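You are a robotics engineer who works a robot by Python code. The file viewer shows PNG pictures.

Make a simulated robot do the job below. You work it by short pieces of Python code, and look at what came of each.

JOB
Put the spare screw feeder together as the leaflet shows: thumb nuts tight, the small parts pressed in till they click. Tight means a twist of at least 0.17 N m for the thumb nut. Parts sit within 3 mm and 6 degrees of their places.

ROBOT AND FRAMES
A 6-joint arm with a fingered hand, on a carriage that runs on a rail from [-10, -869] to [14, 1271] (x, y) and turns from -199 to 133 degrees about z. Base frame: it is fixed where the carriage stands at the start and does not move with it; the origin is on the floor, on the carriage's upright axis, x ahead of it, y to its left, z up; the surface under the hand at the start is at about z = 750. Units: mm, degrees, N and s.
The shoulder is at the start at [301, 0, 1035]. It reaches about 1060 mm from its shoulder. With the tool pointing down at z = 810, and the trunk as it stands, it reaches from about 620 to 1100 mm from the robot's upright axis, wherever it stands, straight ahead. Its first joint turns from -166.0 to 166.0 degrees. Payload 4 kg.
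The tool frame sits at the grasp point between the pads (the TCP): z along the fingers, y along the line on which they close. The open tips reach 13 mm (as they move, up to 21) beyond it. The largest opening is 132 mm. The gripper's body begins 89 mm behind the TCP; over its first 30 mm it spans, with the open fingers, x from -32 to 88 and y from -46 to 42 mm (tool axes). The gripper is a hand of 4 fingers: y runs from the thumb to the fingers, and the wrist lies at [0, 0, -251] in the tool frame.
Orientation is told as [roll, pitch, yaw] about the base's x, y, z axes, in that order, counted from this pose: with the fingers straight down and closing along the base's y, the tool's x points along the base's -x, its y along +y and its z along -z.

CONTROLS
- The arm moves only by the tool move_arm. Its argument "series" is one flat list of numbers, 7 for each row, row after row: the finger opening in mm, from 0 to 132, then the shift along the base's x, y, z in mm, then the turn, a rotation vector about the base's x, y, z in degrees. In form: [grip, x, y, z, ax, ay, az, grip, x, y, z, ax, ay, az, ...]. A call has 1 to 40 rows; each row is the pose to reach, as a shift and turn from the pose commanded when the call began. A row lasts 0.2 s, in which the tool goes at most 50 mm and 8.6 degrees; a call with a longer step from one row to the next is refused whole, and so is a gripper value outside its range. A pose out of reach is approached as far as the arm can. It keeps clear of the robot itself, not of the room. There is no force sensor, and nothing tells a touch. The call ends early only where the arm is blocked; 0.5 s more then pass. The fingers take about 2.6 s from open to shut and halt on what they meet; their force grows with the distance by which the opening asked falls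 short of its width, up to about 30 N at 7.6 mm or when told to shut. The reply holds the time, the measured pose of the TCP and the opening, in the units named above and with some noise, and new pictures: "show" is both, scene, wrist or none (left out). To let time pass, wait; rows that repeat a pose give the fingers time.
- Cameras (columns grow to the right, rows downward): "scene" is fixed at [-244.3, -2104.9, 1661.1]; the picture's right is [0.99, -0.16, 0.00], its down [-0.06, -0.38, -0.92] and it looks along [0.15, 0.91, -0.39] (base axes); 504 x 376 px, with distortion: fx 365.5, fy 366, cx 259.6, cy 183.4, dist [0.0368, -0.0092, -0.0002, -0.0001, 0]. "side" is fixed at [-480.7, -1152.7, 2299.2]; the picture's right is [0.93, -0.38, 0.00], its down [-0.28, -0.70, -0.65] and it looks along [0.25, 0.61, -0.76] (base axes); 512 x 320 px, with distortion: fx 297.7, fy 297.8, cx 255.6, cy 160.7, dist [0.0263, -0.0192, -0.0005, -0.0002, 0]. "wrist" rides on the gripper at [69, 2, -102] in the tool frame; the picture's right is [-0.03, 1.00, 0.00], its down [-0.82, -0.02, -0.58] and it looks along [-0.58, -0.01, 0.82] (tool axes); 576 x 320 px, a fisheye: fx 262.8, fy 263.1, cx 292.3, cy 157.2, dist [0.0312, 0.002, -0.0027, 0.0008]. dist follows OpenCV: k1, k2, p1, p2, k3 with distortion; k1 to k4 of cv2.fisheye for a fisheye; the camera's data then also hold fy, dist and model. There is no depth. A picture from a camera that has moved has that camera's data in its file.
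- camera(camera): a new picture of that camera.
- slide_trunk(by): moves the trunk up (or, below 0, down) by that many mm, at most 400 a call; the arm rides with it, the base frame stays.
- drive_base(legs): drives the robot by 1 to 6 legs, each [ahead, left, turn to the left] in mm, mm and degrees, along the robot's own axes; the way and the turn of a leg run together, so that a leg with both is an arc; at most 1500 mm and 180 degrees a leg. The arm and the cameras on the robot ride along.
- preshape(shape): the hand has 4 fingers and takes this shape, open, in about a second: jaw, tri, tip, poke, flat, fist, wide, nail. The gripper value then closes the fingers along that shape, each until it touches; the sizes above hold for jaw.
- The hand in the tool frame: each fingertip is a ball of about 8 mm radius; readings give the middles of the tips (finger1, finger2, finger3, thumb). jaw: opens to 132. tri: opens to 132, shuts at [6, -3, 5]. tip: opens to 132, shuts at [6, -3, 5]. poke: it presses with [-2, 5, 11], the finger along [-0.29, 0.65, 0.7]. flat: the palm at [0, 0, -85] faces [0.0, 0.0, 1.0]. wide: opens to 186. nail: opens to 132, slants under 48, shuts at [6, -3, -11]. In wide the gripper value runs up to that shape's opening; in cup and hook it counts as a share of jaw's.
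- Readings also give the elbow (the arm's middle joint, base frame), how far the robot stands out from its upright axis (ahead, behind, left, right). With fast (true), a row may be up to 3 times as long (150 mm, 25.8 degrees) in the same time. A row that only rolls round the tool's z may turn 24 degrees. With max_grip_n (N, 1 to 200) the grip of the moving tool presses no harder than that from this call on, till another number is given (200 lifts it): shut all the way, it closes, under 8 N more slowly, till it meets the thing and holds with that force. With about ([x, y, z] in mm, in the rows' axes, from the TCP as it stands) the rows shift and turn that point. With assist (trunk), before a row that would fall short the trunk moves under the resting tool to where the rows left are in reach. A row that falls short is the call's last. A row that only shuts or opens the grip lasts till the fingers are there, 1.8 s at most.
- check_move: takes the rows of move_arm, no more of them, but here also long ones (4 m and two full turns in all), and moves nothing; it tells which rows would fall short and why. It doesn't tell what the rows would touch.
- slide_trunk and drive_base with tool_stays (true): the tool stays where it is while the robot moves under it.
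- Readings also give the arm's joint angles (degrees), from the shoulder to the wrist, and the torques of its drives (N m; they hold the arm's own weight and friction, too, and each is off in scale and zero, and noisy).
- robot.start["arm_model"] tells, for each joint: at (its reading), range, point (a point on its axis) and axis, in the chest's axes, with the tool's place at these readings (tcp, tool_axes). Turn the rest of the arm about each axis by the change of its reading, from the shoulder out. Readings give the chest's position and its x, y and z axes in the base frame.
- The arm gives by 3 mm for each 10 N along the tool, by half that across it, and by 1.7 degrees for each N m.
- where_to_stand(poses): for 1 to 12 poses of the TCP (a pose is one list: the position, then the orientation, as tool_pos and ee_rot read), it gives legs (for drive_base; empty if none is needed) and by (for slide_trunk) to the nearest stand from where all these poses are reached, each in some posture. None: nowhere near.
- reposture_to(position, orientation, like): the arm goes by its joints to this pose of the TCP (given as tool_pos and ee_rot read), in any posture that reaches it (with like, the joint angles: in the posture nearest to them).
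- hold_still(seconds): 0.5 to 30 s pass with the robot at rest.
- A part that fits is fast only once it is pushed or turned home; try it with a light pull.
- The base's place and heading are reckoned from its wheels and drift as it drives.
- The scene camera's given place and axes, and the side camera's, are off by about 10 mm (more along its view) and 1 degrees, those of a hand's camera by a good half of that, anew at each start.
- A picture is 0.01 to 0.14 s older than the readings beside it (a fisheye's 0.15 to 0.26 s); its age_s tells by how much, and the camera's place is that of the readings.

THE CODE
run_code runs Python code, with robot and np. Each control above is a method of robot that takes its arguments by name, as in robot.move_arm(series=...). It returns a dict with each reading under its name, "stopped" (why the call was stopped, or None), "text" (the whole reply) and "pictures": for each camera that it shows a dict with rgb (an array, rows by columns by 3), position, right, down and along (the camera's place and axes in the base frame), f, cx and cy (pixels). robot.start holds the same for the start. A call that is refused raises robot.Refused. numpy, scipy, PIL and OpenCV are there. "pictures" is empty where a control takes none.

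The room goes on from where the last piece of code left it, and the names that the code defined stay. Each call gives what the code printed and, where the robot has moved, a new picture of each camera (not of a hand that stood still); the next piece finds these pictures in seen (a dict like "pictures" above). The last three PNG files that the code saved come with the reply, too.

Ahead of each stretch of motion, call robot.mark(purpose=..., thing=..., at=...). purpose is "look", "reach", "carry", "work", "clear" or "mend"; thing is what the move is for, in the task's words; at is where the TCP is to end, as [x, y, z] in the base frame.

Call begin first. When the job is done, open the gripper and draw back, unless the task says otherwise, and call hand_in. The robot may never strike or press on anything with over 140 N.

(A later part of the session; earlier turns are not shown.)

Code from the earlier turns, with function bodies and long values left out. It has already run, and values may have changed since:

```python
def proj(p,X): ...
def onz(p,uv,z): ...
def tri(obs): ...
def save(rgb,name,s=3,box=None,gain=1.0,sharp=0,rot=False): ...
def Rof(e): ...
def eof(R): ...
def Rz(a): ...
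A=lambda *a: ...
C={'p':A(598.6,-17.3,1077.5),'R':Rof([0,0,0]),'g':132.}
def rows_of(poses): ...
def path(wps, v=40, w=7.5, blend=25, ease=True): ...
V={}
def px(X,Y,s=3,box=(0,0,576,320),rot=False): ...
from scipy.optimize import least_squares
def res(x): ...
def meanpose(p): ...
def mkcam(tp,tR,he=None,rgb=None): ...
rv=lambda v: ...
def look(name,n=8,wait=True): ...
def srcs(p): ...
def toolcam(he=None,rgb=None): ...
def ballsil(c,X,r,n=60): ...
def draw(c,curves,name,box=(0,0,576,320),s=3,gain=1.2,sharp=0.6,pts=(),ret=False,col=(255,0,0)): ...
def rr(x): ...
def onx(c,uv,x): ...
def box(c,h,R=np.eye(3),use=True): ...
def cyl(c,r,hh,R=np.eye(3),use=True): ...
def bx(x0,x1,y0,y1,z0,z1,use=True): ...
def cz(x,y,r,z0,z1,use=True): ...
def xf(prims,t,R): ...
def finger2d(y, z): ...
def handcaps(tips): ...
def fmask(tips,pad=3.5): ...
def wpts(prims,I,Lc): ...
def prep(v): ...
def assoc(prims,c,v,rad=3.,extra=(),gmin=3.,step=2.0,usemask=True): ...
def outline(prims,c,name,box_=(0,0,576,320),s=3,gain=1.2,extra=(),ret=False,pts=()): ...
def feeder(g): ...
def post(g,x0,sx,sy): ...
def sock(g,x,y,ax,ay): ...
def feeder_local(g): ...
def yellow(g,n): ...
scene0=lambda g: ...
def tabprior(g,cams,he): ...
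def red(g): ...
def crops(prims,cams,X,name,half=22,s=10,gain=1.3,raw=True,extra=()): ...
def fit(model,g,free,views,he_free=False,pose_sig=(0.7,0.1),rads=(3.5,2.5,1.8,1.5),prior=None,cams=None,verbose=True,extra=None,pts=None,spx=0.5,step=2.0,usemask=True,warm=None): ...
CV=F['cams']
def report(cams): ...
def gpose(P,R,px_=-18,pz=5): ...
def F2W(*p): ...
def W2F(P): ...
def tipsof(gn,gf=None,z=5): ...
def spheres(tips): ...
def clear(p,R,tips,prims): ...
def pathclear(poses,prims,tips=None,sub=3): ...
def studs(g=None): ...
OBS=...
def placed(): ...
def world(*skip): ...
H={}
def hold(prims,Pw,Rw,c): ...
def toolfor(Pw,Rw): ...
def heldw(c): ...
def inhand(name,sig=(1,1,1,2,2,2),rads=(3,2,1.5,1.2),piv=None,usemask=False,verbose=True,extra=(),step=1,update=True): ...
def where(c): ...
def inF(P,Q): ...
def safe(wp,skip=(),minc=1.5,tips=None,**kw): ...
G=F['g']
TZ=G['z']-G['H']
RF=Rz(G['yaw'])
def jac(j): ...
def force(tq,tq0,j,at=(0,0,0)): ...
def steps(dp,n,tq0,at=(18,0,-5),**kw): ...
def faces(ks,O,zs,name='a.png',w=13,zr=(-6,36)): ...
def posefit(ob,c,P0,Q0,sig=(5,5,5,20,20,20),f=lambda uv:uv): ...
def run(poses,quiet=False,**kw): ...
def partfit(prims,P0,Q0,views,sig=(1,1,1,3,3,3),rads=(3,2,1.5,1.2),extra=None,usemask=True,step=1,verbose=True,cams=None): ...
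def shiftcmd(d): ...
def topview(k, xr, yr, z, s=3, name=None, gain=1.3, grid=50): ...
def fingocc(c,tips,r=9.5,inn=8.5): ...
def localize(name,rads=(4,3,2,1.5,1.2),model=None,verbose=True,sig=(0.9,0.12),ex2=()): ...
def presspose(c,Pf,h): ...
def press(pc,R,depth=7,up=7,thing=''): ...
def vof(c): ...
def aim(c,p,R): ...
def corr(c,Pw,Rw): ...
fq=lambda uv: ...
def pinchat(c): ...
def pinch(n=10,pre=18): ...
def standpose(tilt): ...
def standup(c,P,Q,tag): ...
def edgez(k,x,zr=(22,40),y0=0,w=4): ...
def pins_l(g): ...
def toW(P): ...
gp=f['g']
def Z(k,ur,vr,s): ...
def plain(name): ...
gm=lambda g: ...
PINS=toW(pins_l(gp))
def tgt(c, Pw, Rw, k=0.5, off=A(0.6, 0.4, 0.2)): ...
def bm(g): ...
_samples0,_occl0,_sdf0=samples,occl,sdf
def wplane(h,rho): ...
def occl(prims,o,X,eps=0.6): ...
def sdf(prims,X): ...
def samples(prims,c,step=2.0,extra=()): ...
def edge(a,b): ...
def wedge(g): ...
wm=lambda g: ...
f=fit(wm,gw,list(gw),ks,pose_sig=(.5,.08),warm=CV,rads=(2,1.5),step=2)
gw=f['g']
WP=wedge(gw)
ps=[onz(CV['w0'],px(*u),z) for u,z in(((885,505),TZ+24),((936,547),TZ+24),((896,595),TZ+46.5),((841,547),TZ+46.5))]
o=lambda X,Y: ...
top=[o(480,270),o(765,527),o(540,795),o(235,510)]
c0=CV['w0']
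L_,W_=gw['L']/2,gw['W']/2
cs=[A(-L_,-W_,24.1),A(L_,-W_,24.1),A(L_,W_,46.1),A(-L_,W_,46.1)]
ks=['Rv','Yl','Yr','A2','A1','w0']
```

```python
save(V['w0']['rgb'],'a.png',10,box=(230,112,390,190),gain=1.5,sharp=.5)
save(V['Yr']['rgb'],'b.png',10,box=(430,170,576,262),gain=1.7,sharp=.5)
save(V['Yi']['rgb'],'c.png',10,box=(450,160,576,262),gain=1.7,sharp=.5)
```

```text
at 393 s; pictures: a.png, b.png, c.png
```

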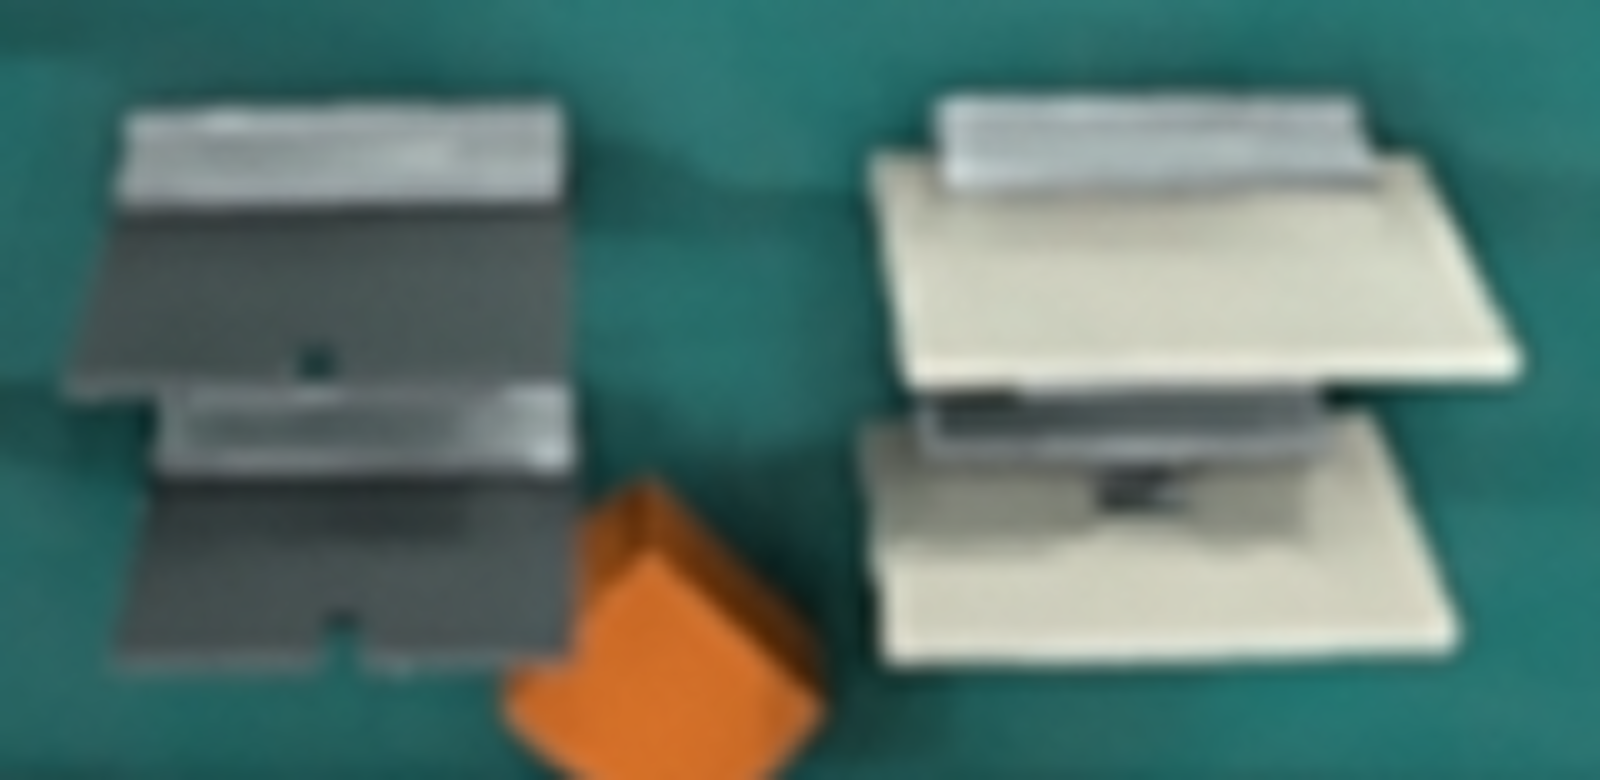

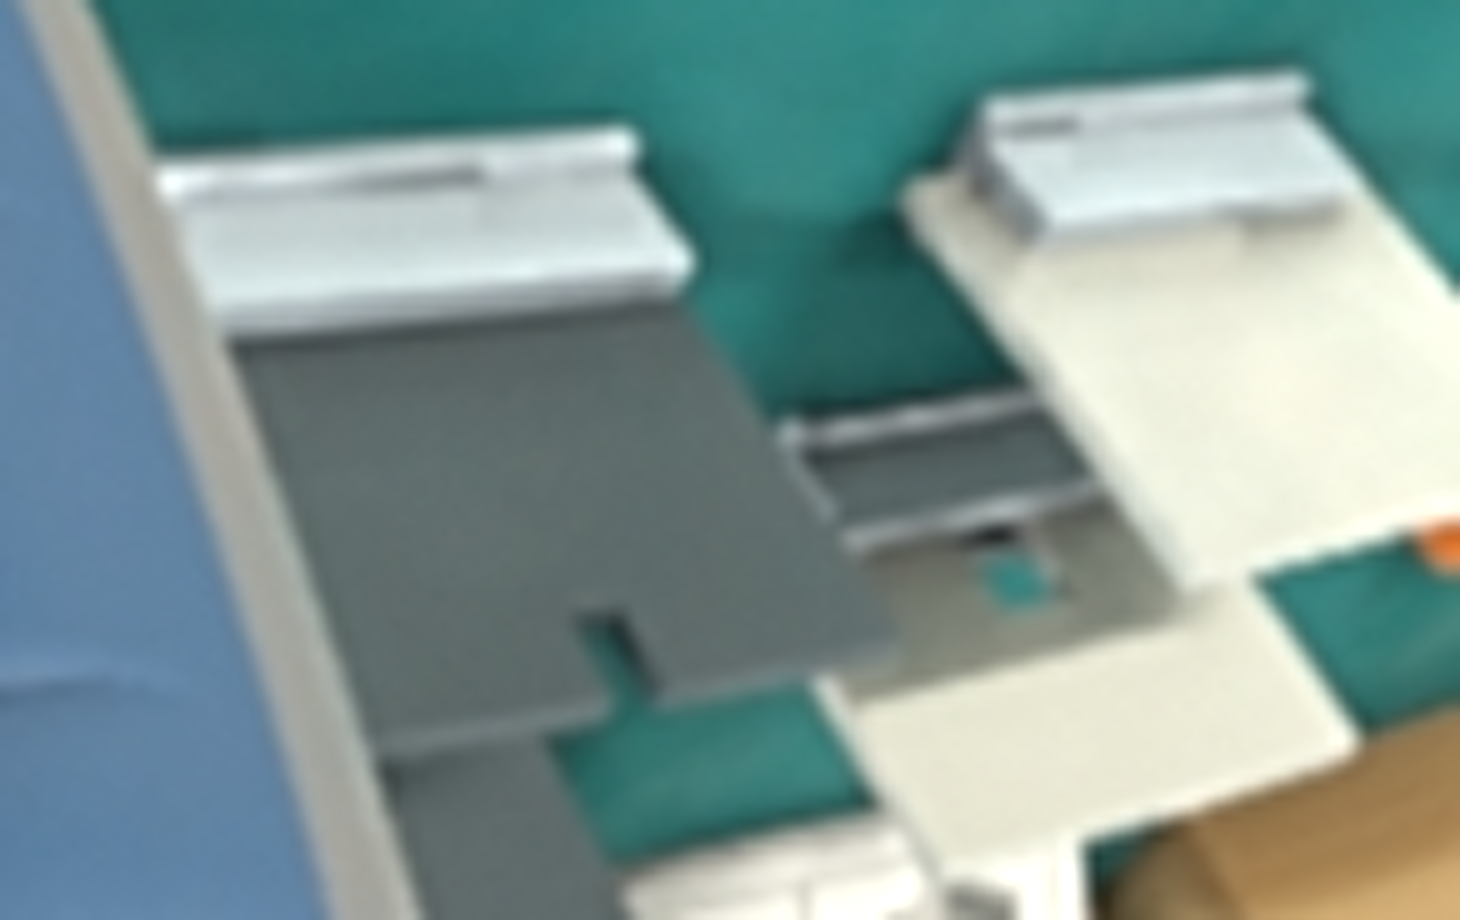

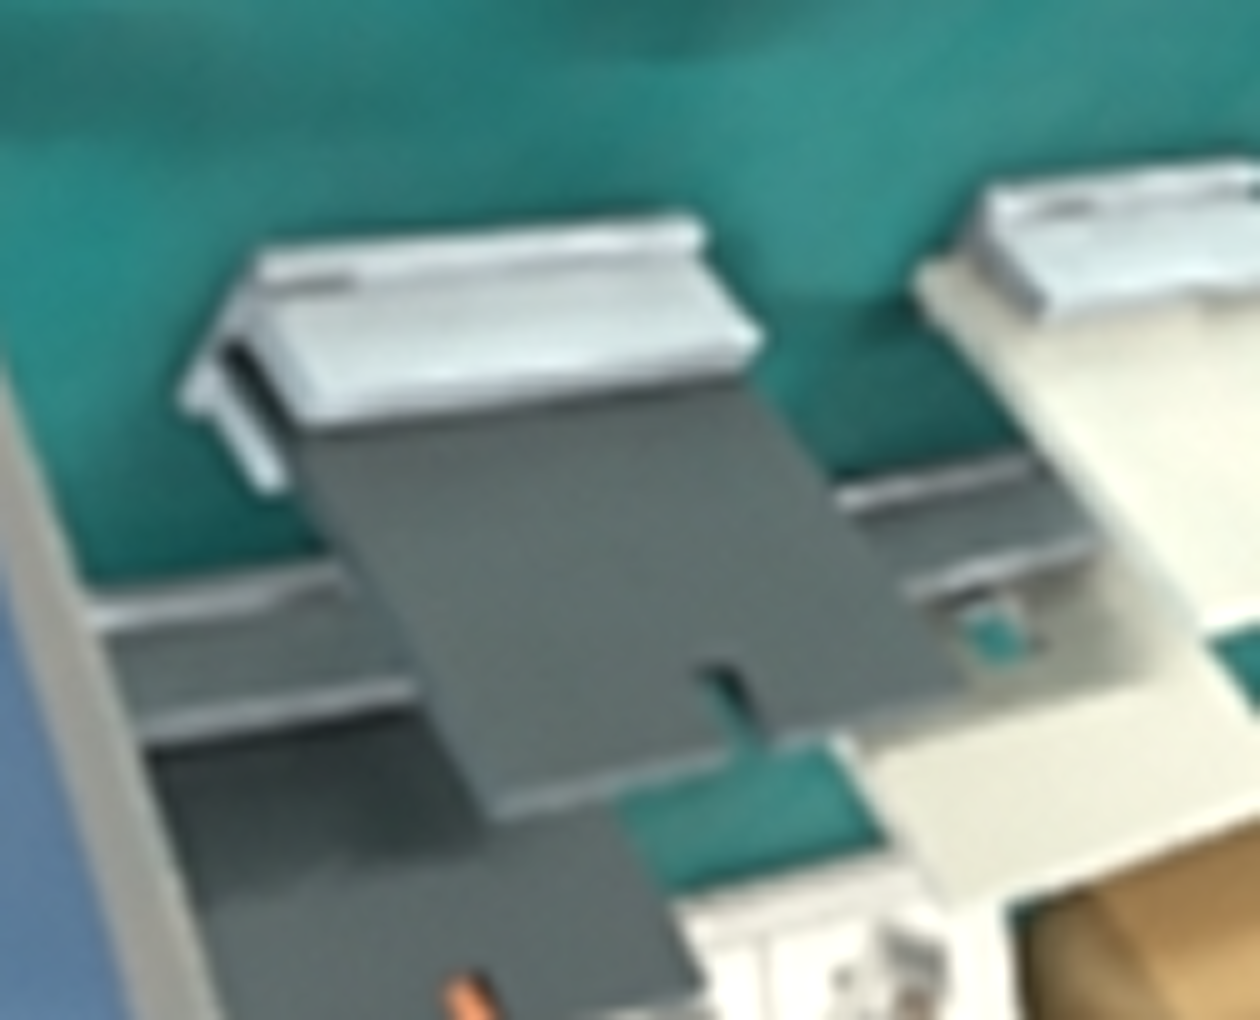

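```python
a=lambda X,Y:(CV['w0'],px(X,Y,10,(230,112,390,190))); b=lambda X,Y:(CV['Yr'],px(X,Y,10,(430,170,576,262))); d_=lambda X,Y:(CV['Yi'],px(X,Y,10,(450,160,576,262)))
for o1,o2 in((a(68,390),d_(495,812)),(a(572,385),d_(965,690)),(a(912,372),b(1190,585)),(a(890,650),b(955,905)),(a(1460,640),b(1360,745)),(a(578,655),d_(700,1005)),(a(125,108),d_(260,250)),(a(560,100),d_(700,215)),(a(118,205),d_(305,425)),(a(872,160),d_(920,280))): print(tri([o1,o2]))
for u in((68,390),(572,385),(115,662),(578,655),(912,372),(1522,365),(890,650),(1460,640)): print(onz(*a(*u),823))
```

```text
(array([ 775.66, -103.98,  823.65]), [array([-0.,  0.]), array([ 0., -0.])])
(array([776.11, -19.98, 823.71]), [array([ 0.1, -0.5]), array([-0.2,  0.7])])
(array([775.28,  35.38, 824.77]), [array([-0. ,  0.1]), array([ 0. , -0.1])])
(array([831.81,  33.18, 829.29]), [array([-0.2,  0.6]), array([ 0.3, -0.8])])
(array([835.08, 139.09, 825.37]), [array([ 0.1, -0.2]), array([-0.1,  0.3])])
(array([836.22, -21.66, 823.89]), [array([-0.3,  0.7]), array([ 0.4, -1. ])])
(array([ 760.85, -103.28,  752.6 ]), [array([ 0., -0.]), array([-0. ,  0.1])])
(array([762.34, -22.61, 752.24]), [array([-0.,  0.]), array([ 0., -0.])])
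(array([ 770.76, -102.88,  771.46]), [array([ 0., -0.]), array([-0.,  0.])])
(array([775.07,  34.59, 756.13]), [array([-0.1,  0.5]), array([ 0.2, -0.6])])
[ 776.1  -104.15  823.  ]
[777.51 -20.27 823.  ]
[ 835.12 -104.31  823.  ]
[835.27 -21.11 823.  ]
[776.37  35.63 823.  ]
[777.17 140.73 823.  ]
[835.8   34.33 823.  ]
[837.64 140.02 823.  ]
at 393 s; pictures: none, as the robot has not moved
```

```python
def wallsm(g):
    P=[]
    for k,w in(('a',g['wd']),('b',g['wd']),('c',g['wc']),('d',g['wc'])):
        P+=xf([bx(-g['t']/2,g['t']/2,-w/2,w/2,g['z0'],g['z1'])],A(g[k+'x'],g[k+'y'],TZ),Rz(g[k+'a']))
    return P
def holders(g):
    P=[]
    for k,w in(('a',81),('b',81),('c',81),('d',81)):
        P+=xf([bx(-15,15,-w/2,w/2,0,3.5,False),bx(-6.7,-2.6,-w/2,w/2,3.5,22,False),bx(2.6,6.7,-w/2,w/2,3.5,22,False)],A(g[k+'x'],g[k+'y'],TZ),Rz(g[k+'a']))
    return P
gl=dict(wd=84,wc=105.5,t=4,z0=3.5,z1=73.5,ax=776,ay=-62,aa=-.8,bx=835.5,by=-62.7,ba=-.8,cx=776.8,cy=88,ca=-.8,dx=836.7,dy=87.2,da=-.8)
f=fit(wallsm,gl,[k for k in gl if k!='z0'],['w0','Yr','Yi','Rv','A1','Yl'],cams=CV,rads=(2.5,2,1.5),extra=holders(gl),prior=dict(t=.5)); gl=f['g']
W4=wallsm(gl); OBS.pop('walls'); OBS.update(dA=W4[:1],dB=W4[1:2],cC=W4[2:3],cD=W4[3:],holders=holders(gl))
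P2,Q2=A(882,-4.9,TZ),Rz(218.07); P1w,Q1w=A(gw['x'],gw['y'],TZ),Rz(gw['yaw']); OBS['w1']=xf(WP[:1],P1w,Q1w); OBS['w2']=xf(WP[:1],P2,Q2)
outline(W4+holders(gl)+xf(WP,P2,Q2),CV['w0'],'a.png',(230,112,390,205),10,1.4)
Wd=world('w2')
for yaw in(38.07,-141.93):
  for sh in(0,4,8):
    for roll in(0,8,14):
        sg=1 if yaw>0 else -1
        R_=Rof([sg*roll,0,yaw]); cen=P2+Rz(38.07)@A(sh,0,14+0*roll); p_=cen-R_@A(0,0,5)
        print(yaw,sh,roll,[ (round(d,1),Wd[i][1].round(0).tolist()) for d,i,s in(clear(p_+A(0,0,dz),R_,tipsof(g_),[w for w in Wd]) for dz,g_ in((0,46),(30,46)))])
```

```text
wd=84.42(0.55) wc=106.76(0.63) t=1.64(0.19) z1=74.78(0.15) ax=775.10(0.26) ay=-62.77(0.36) aa=0.99(0.39) bx=835.02(0.37) by=-63.65(0.37) ba=1.43(0.54) cx=777.36(0.23) cy=88.11(0.38) ca=-0.07(0.26) dx=837.44(0.29) dy=87.25(0.37) da=-0.20(0.33)
   w0 283 med 0.31 
   Yr 174 med 0.39 
   Yi 171 med 0.42 
   Rv 165 med 0.34 
   A1 160 med 0.5 
   Yl 151 med 0.51 
38.07 0 0 [(np.float64(-1.2), [837.0, 87.0, 789.0]), (np.float64(2.7), [837.0, 87.0, 789.0])]
38.07 0 8 [(np.float64(1.8), [930.0, 0.0, 725.0]), (np.float64(6.8), [837.0, 87.0, 789.0])]
38.07 0 14 [(np.float64(-1.4), [930.0, 0.0, 725.0]), (np.float64(8.9), [837.0, 87.0, 789.0])]
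38.07 4 0 [(np.float64(-3.6), [837.0, 87.0, 789.0]), (np.float64(0.8), [837.0, 87.0, 789.0])]
38.07 4 8 [(np.float64(1.8), [930.0, 0.0, 725.0]), (np.float64(5.4), [837.0, 87.0, 789.0])]
38.07 4 14 [(np.float64(-1.4), [930.0, 0.0, 725.0]), (np.float64(7.7), [837.0, 87.0, 789.0])]
38.07 8 0 [(np.float64(-4.3), [837.0, 87.0, 789.0]), (np.float64(0.2), [837.0, 87.0, 789.0])]
38.07 8 8 [(np.float64(1.8), [930.0, 0.0, 725.0]), (np.float64(5.1), [837.0, 87.0, 789.0])]
38.07 8 14 [(np.float64(-1.4), [930.0, 0.0, 725.0]), (np.float64(7.4), [837.0, 87.0, 789.0])]
-141.93 0 0 [(np.float64(-1.2), [837.0, 87.0, 789.0]), (np.float64(2.7), [837.0, 87.0, 789.0])]
-141.93 0 8 [(np.float64(1.8), [930.0, 0.0, 725.0]), (np.float64(6.8), [837.0, 87.0, 789.0])]
-141.93 0 14 [(np.float64(-1.4), [930.0, 0.0, 725.0]), (np.float64(8.9), [837.0, 87.0, 789.0])]
-141.93 4 0 [(np.float64(-3.6), [837.0, 87.0, 789.0]), (np.float64(0.8), [837.0, 87.0, 789.0])]
-141.93 4 8 [(np.float64(1.8), [930.0, 0.0, 725.0]), (np.float64(5.4), [837.0, 87.0, 789.0])]
-141.93 4 14 [(np.float64(-1.4), [930.0, 0.0, 725.0]), (np.float64(7.7), [837.0, 87.0, 789.0])]
-141.93 8 0 [(np.float64(-4.3), [837.0, 87.0, 789.0]), (np.float64(0.2), [837.0, 87.0, 789.0])]
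-141.93 8 8 [(np.float64(1.8), [930.0, 0.0, 725.0]), (np.float64(5.1), [837.0, 87.0, 789.0])]
-141.93 8 14 [(np.float64(-1.4), [930.0, 0.0, 725.0]), (np.float64(7.4), [837.0, 87.0, 789.0])]
at 393 s; pictures: a.png
```

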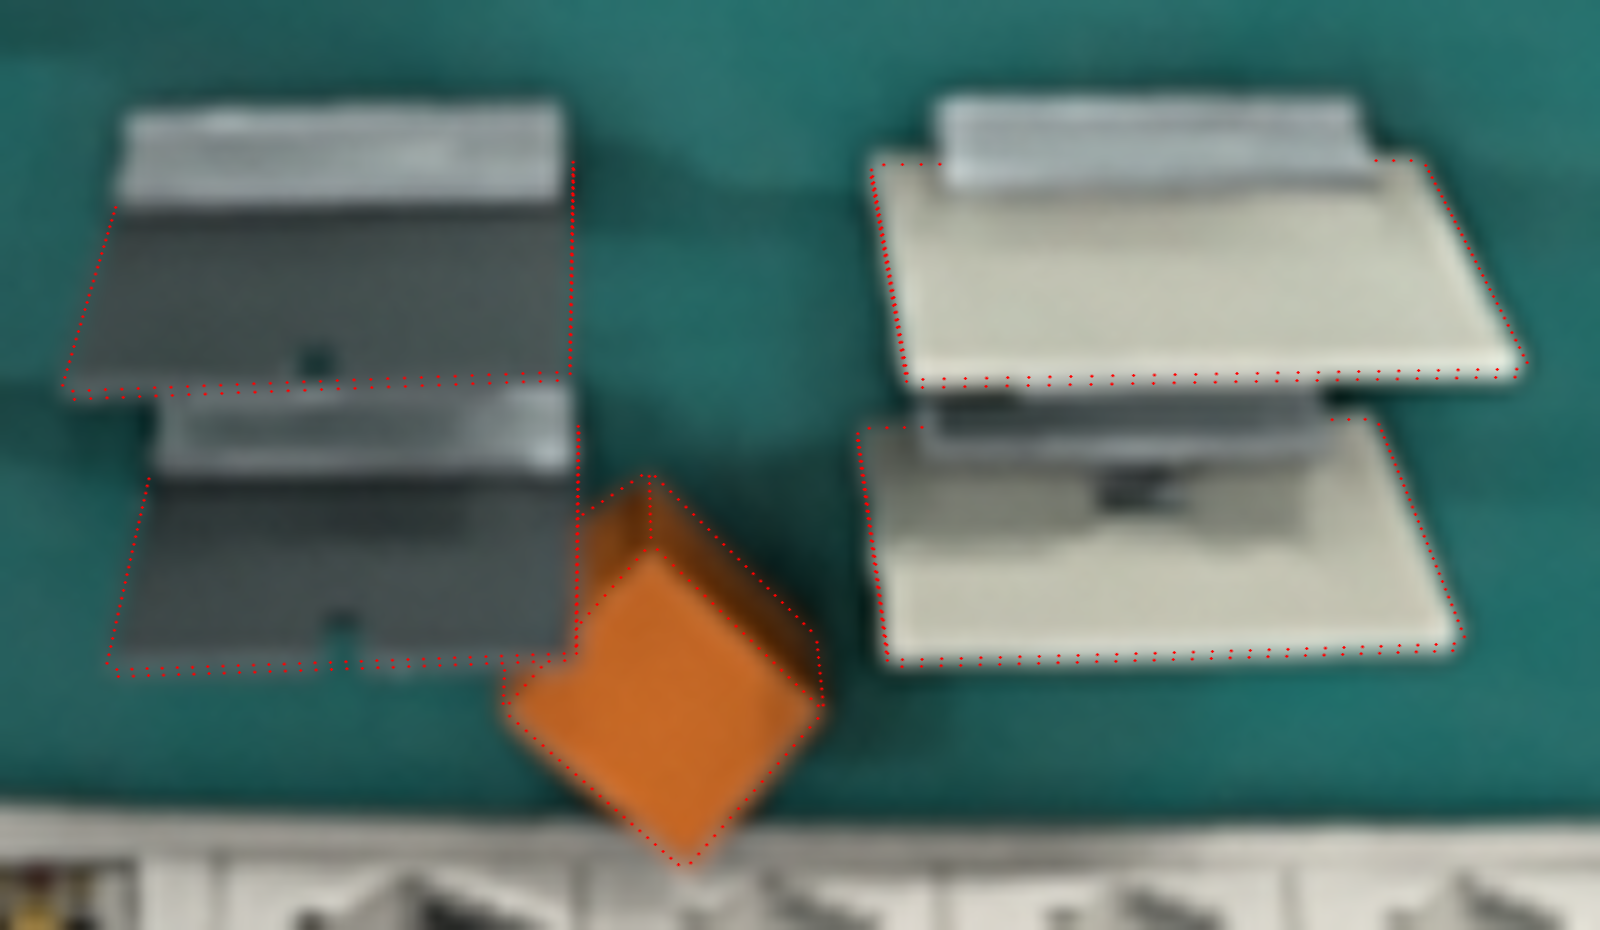

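```python
gl['t']=4; W4=wallsm(gl); OBS.update(dA=W4[:1],dB=W4[1:2],cC=W4[2:3],cD=W4[3:])
XW=(gp['w1']+gp['w2'])/2
Wd=[p for k in('dB','cD','holders','leaf') for p in OBS[k]]; FD=feeder(G)[1:]+studs()+placed()
import itertools
res=[]
for sh,roll,pit,hz in itertools.product((0,-3,-6),(0,3,6),(0,4,8),(14,15.5)):
    Rl=Rof([-roll,-pit,0]); pl=A(-sh,0,hz)-Rl@A(0,0,5)     # in wedge frame (yaw 218)
    tp=np.array([pl+Rl@A(t) for t in tipsof(37.4)])
    lo=tp[:,2].min(); hi=tp[tp[:,1]<0,2].max()
    c1=min(clear(P2+Q2@pl+A(0,0,dz),Q2@Rl,tipsof(45),Wd)[0] for dz in(0,15,30,45))
    Pw=F2W(XW,27,0); c2=min(clear(Pw+RF@pl+A(0,0,dz),RF@Rl,tipsof(45),FD)[0] for dz in(0,15,30,45))
    if lo>10 and hi<20.5: res.append((round(c1,1),round(c2,1),sh,roll,pit,hz,round(lo,1),round(hi,1)))
for r in sorted(res,reverse=True)[:12]: print([float(x) for x in r])
res=[]; first=xf(WP[:1],F2W(XW,27,0),RF); Qw=RF@Rz(180); Pw=F2W(XW,-27,0)
for yy,hz,pit in itertools.product((0,2,4,6),(26,28,30,32,34),(3,6,9,12)):
    mg=(35.1+yy*.588-hz)*.862
    if mg<4: continue
    Rl=Rof([0,pit,90]); pl=gpose(A(0,yy,hz),Rl)
    cs=[clear(Pw+Qw@pl+A(0,0,dz),Qw@Rl,tipsof(gn,gf),FD+first)[0] for dz in(0,20,40) for gn,gf in((30,54),(64,64))]
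    res.append((round(min(cs),1),yy,hz,pit,round(mg,1),round(clear(Pw+Qw@pl,Qw@Rl,tipsof(30,54),first)[0],1),round(clear(Pw+Qw@pl,Qw@Rl,tipsof(64),FD)[0],1)))
for r in sorted(res,reverse=True)[:12]: print([float(x) for x in r])
```

```text
[6.9, 5.2, -6.0, 6.0, 0.0, 15.5, 12.7, 18.3]
[6.9, 5.2, -6.0, 6.0, 0.0, 14.0, 11.2, 16.8]
[5.1, 8.2, -3.0, 6.0, 0.0, 15.5, 12.7, 18.3]
[5.1, 8.2, -3.0, 6.0, 0.0, 14.0, 11.2, 16.8]
[4.8, 5.2, -6.0, 3.0, 0.0, 15.5, 14.1, 16.9]
[4.8, 5.2, -6.0, 3.0, 0.0, 14.0, 12.6, 15.4]
[4.5, 5.2, -6.0, 6.0, 4.0, 15.5, 11.5, 19.5]
[3.2, 11.2, 0.0, 6.0, 0.0, 15.5, 12.7, 18.3]
[3.2, 11.2, 0.0, 6.0, 0.0, 14.0, 11.2, 16.8]
[3.1, 5.2, -6.0, 0.0, 0.0, 15.5, 15.5, 15.5]
[3.1, 5.2, -6.0, 0.0, 0.0, 14.0, 14.0, 14.0]
[2.9, 8.2, -3.0, 3.0, 0.0, 15.5, 14.1, 16.9]
[3.2, 4.0, 32.0, 6.0, 4.7, 3.8, 3.2]
[3.1, 6.0, 32.0, 3.0, 5.7, 3.1, 3.3]
[2.7, 2.0, 30.0, 9.0, 5.4, 2.8, 2.9]
[2.5, 0.0, 30.0, 12.0, 4.4, 3.5, 2.5]
[2.1, 4.0, 32.0, 3.0, 4.7, 2.1, 5.3]
[2.0, 4.0, 30.0, 6.0, 6.4, 2.0, 3.1]
[1.7, 0.0, 30.0, 9.0, 4.4, 1.7, 4.8]
[1.5, 0.0, 28.0, 12.0, 6.1, 1.8, 2.1]
[1.4, 6.0, 30.0, 3.0, 7.4, 1.4, 3.2]
[1.2, 6.0, 32.0, 6.0, 5.7, 4.8, 1.2]
[1.1, 4.0, 32.0, 9.0, 4.7, 5.5, 1.1]
[1.0, 6.0, 30.0, 6.0, 7.4, 3.1, 1.1]
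at 393 s; pictures: none, as the robot has not moved
```

```python
RlA=Rof([-6,0,0]); plA=A(4.5,0,15)-RlA@A(0,0,5)
pg,Rg=P2+Q2@plA,Q2@RlA; print(pg,eof(Rg))
robot.mark(purpose='reach',thing='orange wedge',at=list(pg))
wp=[(C['p']+A(4,0,62),None,28),(A(850,-190,930),Rof([-2,5,-100]),40),(pg+A(-4,-22,125),Rg,46),(pg+A(0,0,62),Rg,46)]
safe(wp,quiet=True)
v,c=plain('Wa')
P,Q=partfit(WP,P2,Q2,['Wa'],(4,4,.01,.01,.01,5),rads=(8,6,4,3,2,1.5),step=2,extra=W4); print(P,eof(Q@np.diag([-1,1,-1.])))
outline(xf(WP,P,Q)+W4+holders(gl),c,'a.png',(0,0,576,320),3,1.3)
```

```text
[878.78  -8.09 770.07] [  -6.      0.   -141.93]
clear (np.float64(14.4), 'row', 0, 'of', 15, 'prim', array([ 813., -243.,  845.]), 'hand', array([18., 22.,  5.]))
tx=1.99(0.10) ty=-0.23(0.09) tz=-0.00(0.01) ax=0.00(0.01) ay=-0.00(0.01) az=0.99(0.18)
   Wa 176 med 0.23 
[883.99  -5.13 750.1 ] [  -0.      0.   -140.94]
at 397 s; pictures: scene, wrist, side, a.png
```

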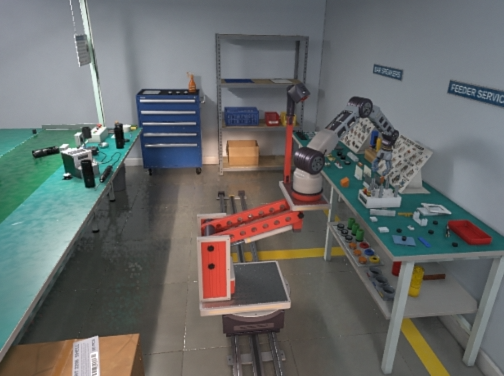

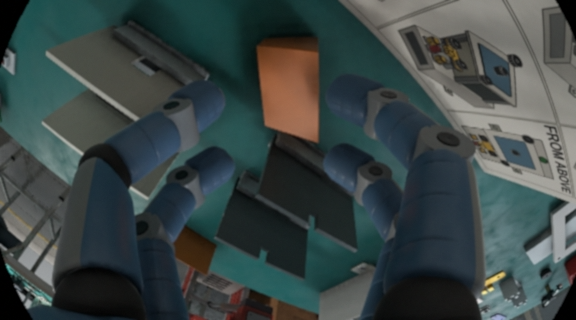

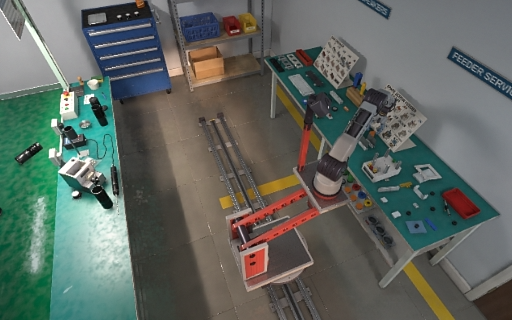

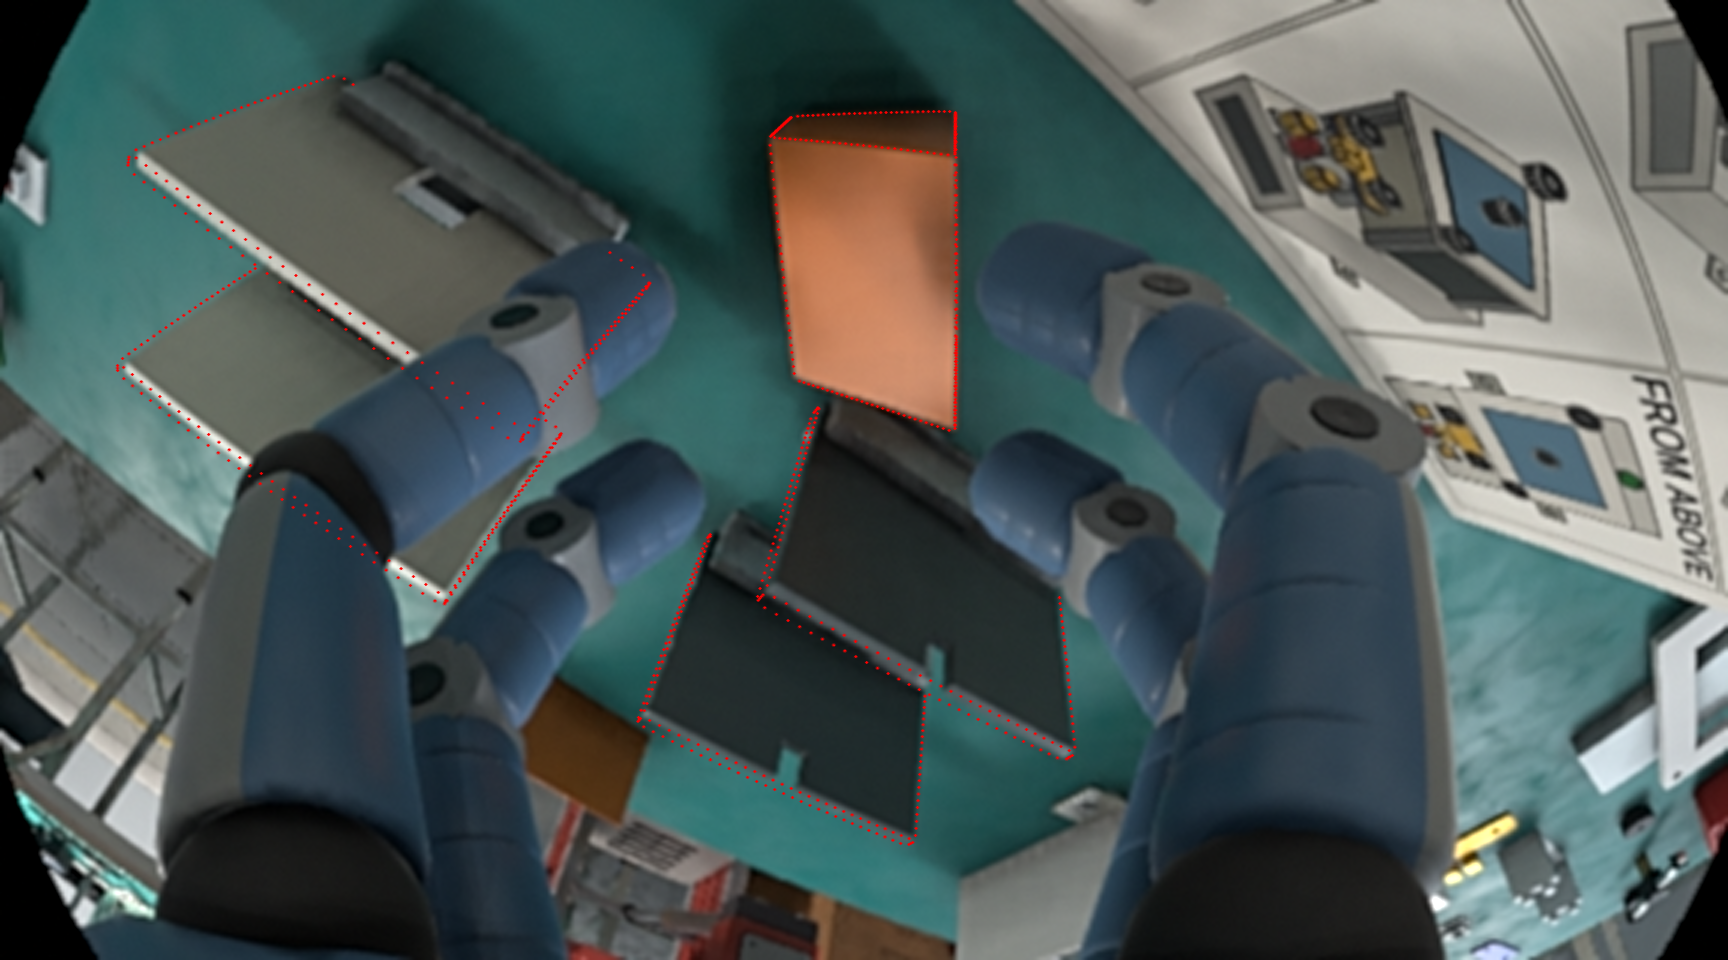

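```python
gl.update(t=3.2,ax=776.3,bx=836.3,aa=0,ba=0)
f=fit(wallsm,gl,[k for k in gl if k!='z0'],['w0','Yr','Yi','Wa'],cams=CV,rads=(2.5,2,1.5),extra=holders(gl),prior=dict(t=.3)); gl=f['g']
W4=wallsm(dict(gl,t=3.5)); OBS.update(dA=W4[:1],dB=W4[1:2],cC=W4[2:3],cD=W4[3:],holders=holders(gl)); P2,Q2=P,Q; OBS['w2']=xf(WP[:1],P2,Q2)
p,Rc=aim(c,P2+Q2@plA,Q2@RlA)
safe([(p+A(0,0,45),Rc,46),(p,Rc,46)],quiet=True,v=25,blend=8)
v,c=plain('Wb')
P,Q=partfit(WP,P2,Q2,['Wb'],(2,2,.01,.01,.01,2),rads=(3,2,1.5),step=2,extra=W4); print(P,(c['tp']-P)@Q,plA,eof(Q.T@c['tR']))
outline(xf(WP,P,Q)+W4,c,'a.png',(0,0,576,320),3,1.3)
```

```text
wd=82.80(0.35) wc=106.05(0.34) t=2.57(0.17) z1=74.07(0.10) ax=777.24(0.24) ay=-62.35(0.18) aa=0.16(0.46) bx=836.55(0.18) by=-63.36(0.20) ba=0.58(0.32) cx=777.67(0.20) cy=87.59(0.24) ca=-0.12(0.29) dx=837.95(0.18) dy=87.06(0.28) da=-0.40(0.31)
   w0 267 med 0.33 
   Yr 155 med 0.68 
   Yi 157 med 0.71 
   Wa 339 med 0.29 
clear (np.float64(3.8), 'row', 2, 'of', 5, 'prim', array([884.,  -5., 773.]), 'hand', array([18., 31.,  5.]))
tx=-0.53(0.13) ty=-0.21(0.11) tz=-0.00(0.01) ax=0.00(0.01) ay=0.00(0.01) az=-0.29(0.14)
   Wb 153 med 0.43 
[883.46  -5.34 750.1 ] [ 4.28  0.46 21.76] [ 4.5   0.52 19.97] [-6.15 -0.26  0.29]
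at 398 s; pictures: scene, wrist, side, a.png
```

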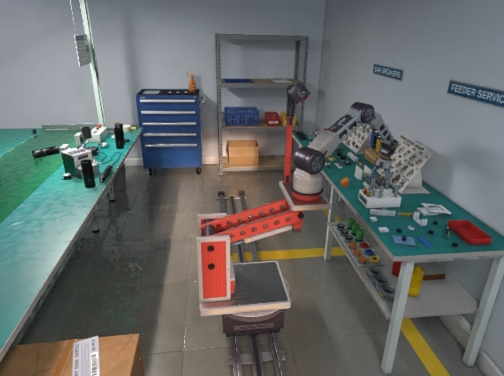

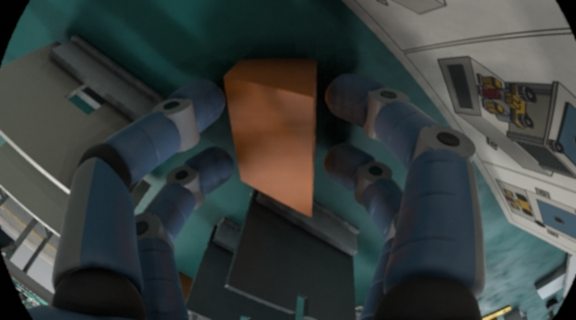

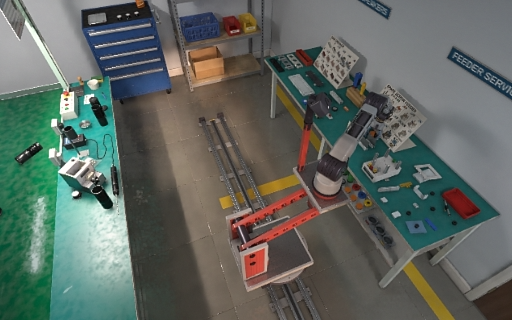

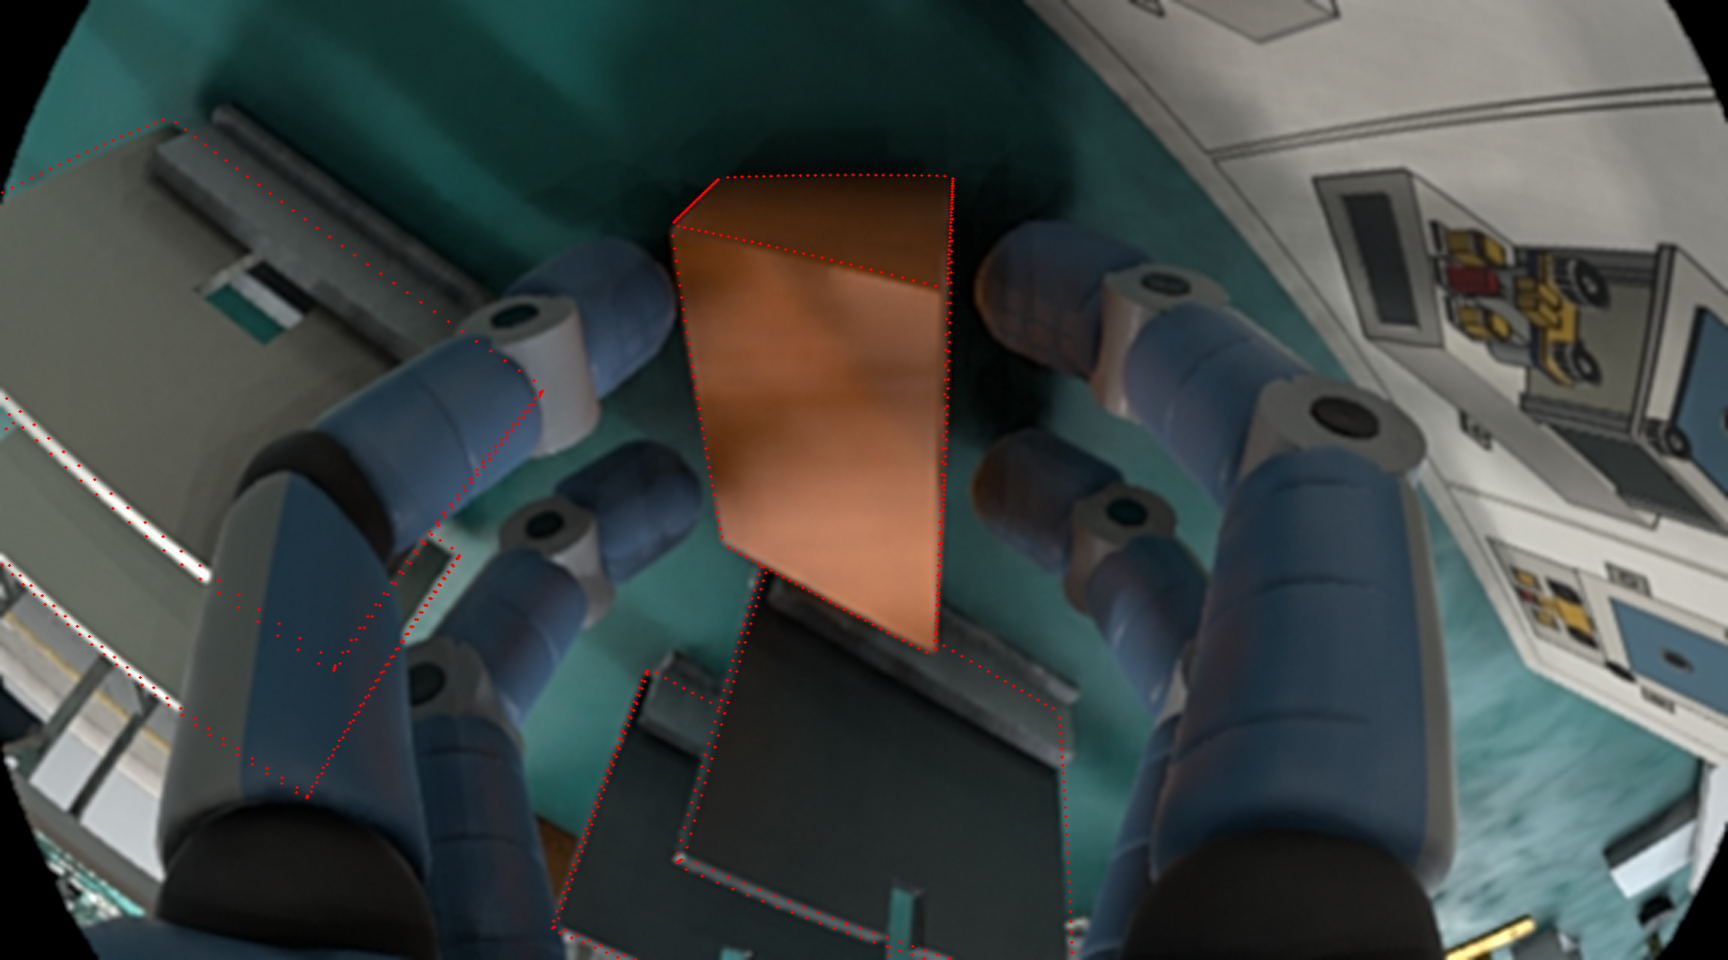

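```python
p=C['p']-A(0,0,1.3); run([(p,C['R'],41),(p,C['R'],28)],quiet=True,max_grip_n=15); OBS.pop('w2')
v,c=plain('Wc'); hold(WP,P,Q,c); P1,Q1=inhand('Wc',sig=(1,1,1,4,2,2),rads=(4,3,2,1.5),step=2,usemask=True,piv=(0,0,5)); print(P1,eof(Q1@np.diag([-1,1,-1.])),v['tips'],v['gw'])
tp_=v['tips']; Pw=F2W(XW,27,0); pt,Rt=toolfor(Pw+A(0,0,10),RF); print(pt,eof(Rt))
wp=[(C['p']+A(0,0,90),None,None),(A(850,-100,915),Rof([-6,0,-155]),None),(pt+A(8,45,92),Rt,None),(pt+A(0,0,85),Rt,None),(pt+A(0,0,40),Rt,None)]
pp=path(wp); print(pathclear(pp,world(),tp_),robot.check_move(series=rows_of(pp))['text'])
pts_=np.array([c_+Q_@(h*A(a,b,d)) for k,c_,h,Q_,u in H['prims'] for a in(-1,0,1) for b in(-1,0,1) for d in(-1,1)])@H['R'].T+H['t']
print([round(float(sdf(world('table'),p+pts_@R.T).min())) for p,R,g in pp])
```

```text
tx=-0.31(0.16) ty=0.93(0.16) tz=-0.22(0.26) ax=1.25(0.37) ay=0.61(0.23) az=0.23(0.28)
   Wc 93 med 0.13 
[883.74  -5.96 750.27] [  -1.26    0.57 -141.53] [[17.9, 23.9, 3.6], [-18.3, 23.9, 4.3], [-17.8, -22.8, 4.1], [17.7, -22.9, 3.9]] 34.0
[ 766.77 -271.33  839.37] [-4.88 -0.88 -0.23]
(np.float64(7.3), 'row', 29, 'of', 30, 'prim', array([ 809., -239.,  845.]), 'hand', array([-18.,  39.,  -6.])) every row is in reach
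fingertips at the last pose, as now bent (base frame): [[750.0, -247.0, 874.0], [786.0, -247.0, 874.0], [785.0, -294.0, 877.0], [749.0, -294.0, 878.0]]
[11, 16, 14, 31, 51, 68, 73, 74, 75, 76, 76, 76, 72, 66, 60, 52, 45, 38, 32, 26, 22, 18, 16, 15, 16, 17, 17, 18, 9, 9]
at 400 s; pictures: scene, wrist, side
```

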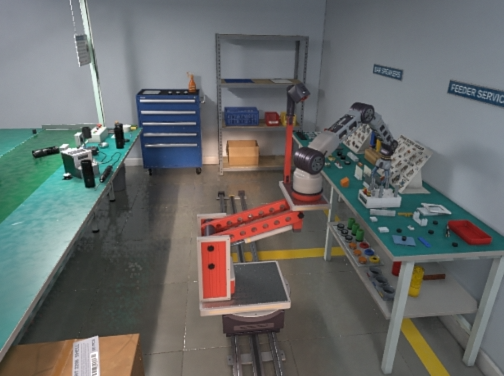

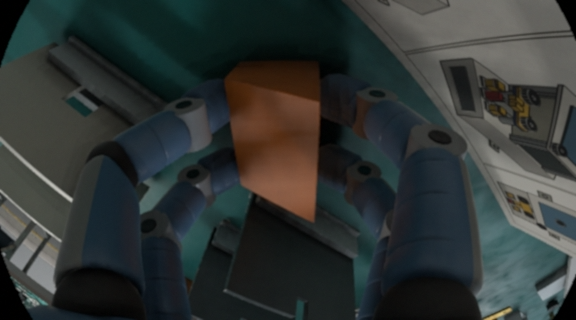

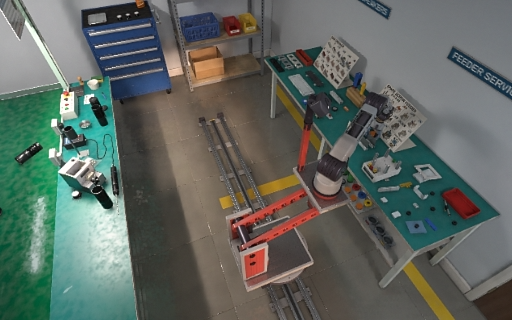

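```python
Pw,Qw=F2W(XW,-27,0),RF@Rz(180); pt,Rt=toolfor(Pw+A(0,0,10),Qw); print(pt,eof(Rt))
robot.mark(purpose='carry',thing='orange wedge',at=list(pt-A(0,0,10)))
safe([(C['p']+A(0,0,95),None,None),(A(830,-130,925),Rof([-6,0,-155]),None),(pt+A(5,60,95),Rt,None),(pt+A(0,5,85),Rt,None),(pt+A(0,0,55),Rt,None)],tips=tp_,quiet=True)
v=look('Wd'); c=localize('Wd'); P1,Q1=inhand('Wd',sig=(1,1,1,2,2,2),rads=(3,2,1.5),step=2,usemask=True,piv=(0,0,5)); print(inF(P1,Q1))
outline(feeder(G)+heldw(c)+PINS+placed(),c,'a.png',(0,0,576,320),3,1.3)
```

```text
[ 758.78 -324.42  839.37] [ -4.88  -0.88 179.77]
clear (np.float64(7.7), 'row', 0, 'of', 14, 'prim', array([930.,   0., 725.]), 'hand', array([-18.,  24.,   4.]))
 part clear by row [11, 16, 15, 31, 47, 65, 80, 52, 26, 17, 23, 32, 11, 9]
Wd tool-cmd [0.35 0.51 0.06] [-0.24  0.04 -0.19] tool-mean [-0.4   0.08 -0.02] [-0.01  0.07 -0.05]
tx=-0.25(0.13) ty=0.05(0.14) tz=0.49(0.25) ax=-0.22(0.38) ay=0.00(0.28) az=-0.38(0.30)
   Wd 91 med 0.22 
(array([118.53, -26.63,  64.57]), array([   0.45,   -0.  , -179.81]))
at 404 s; pictures: scene, wrist, side, a.png
```

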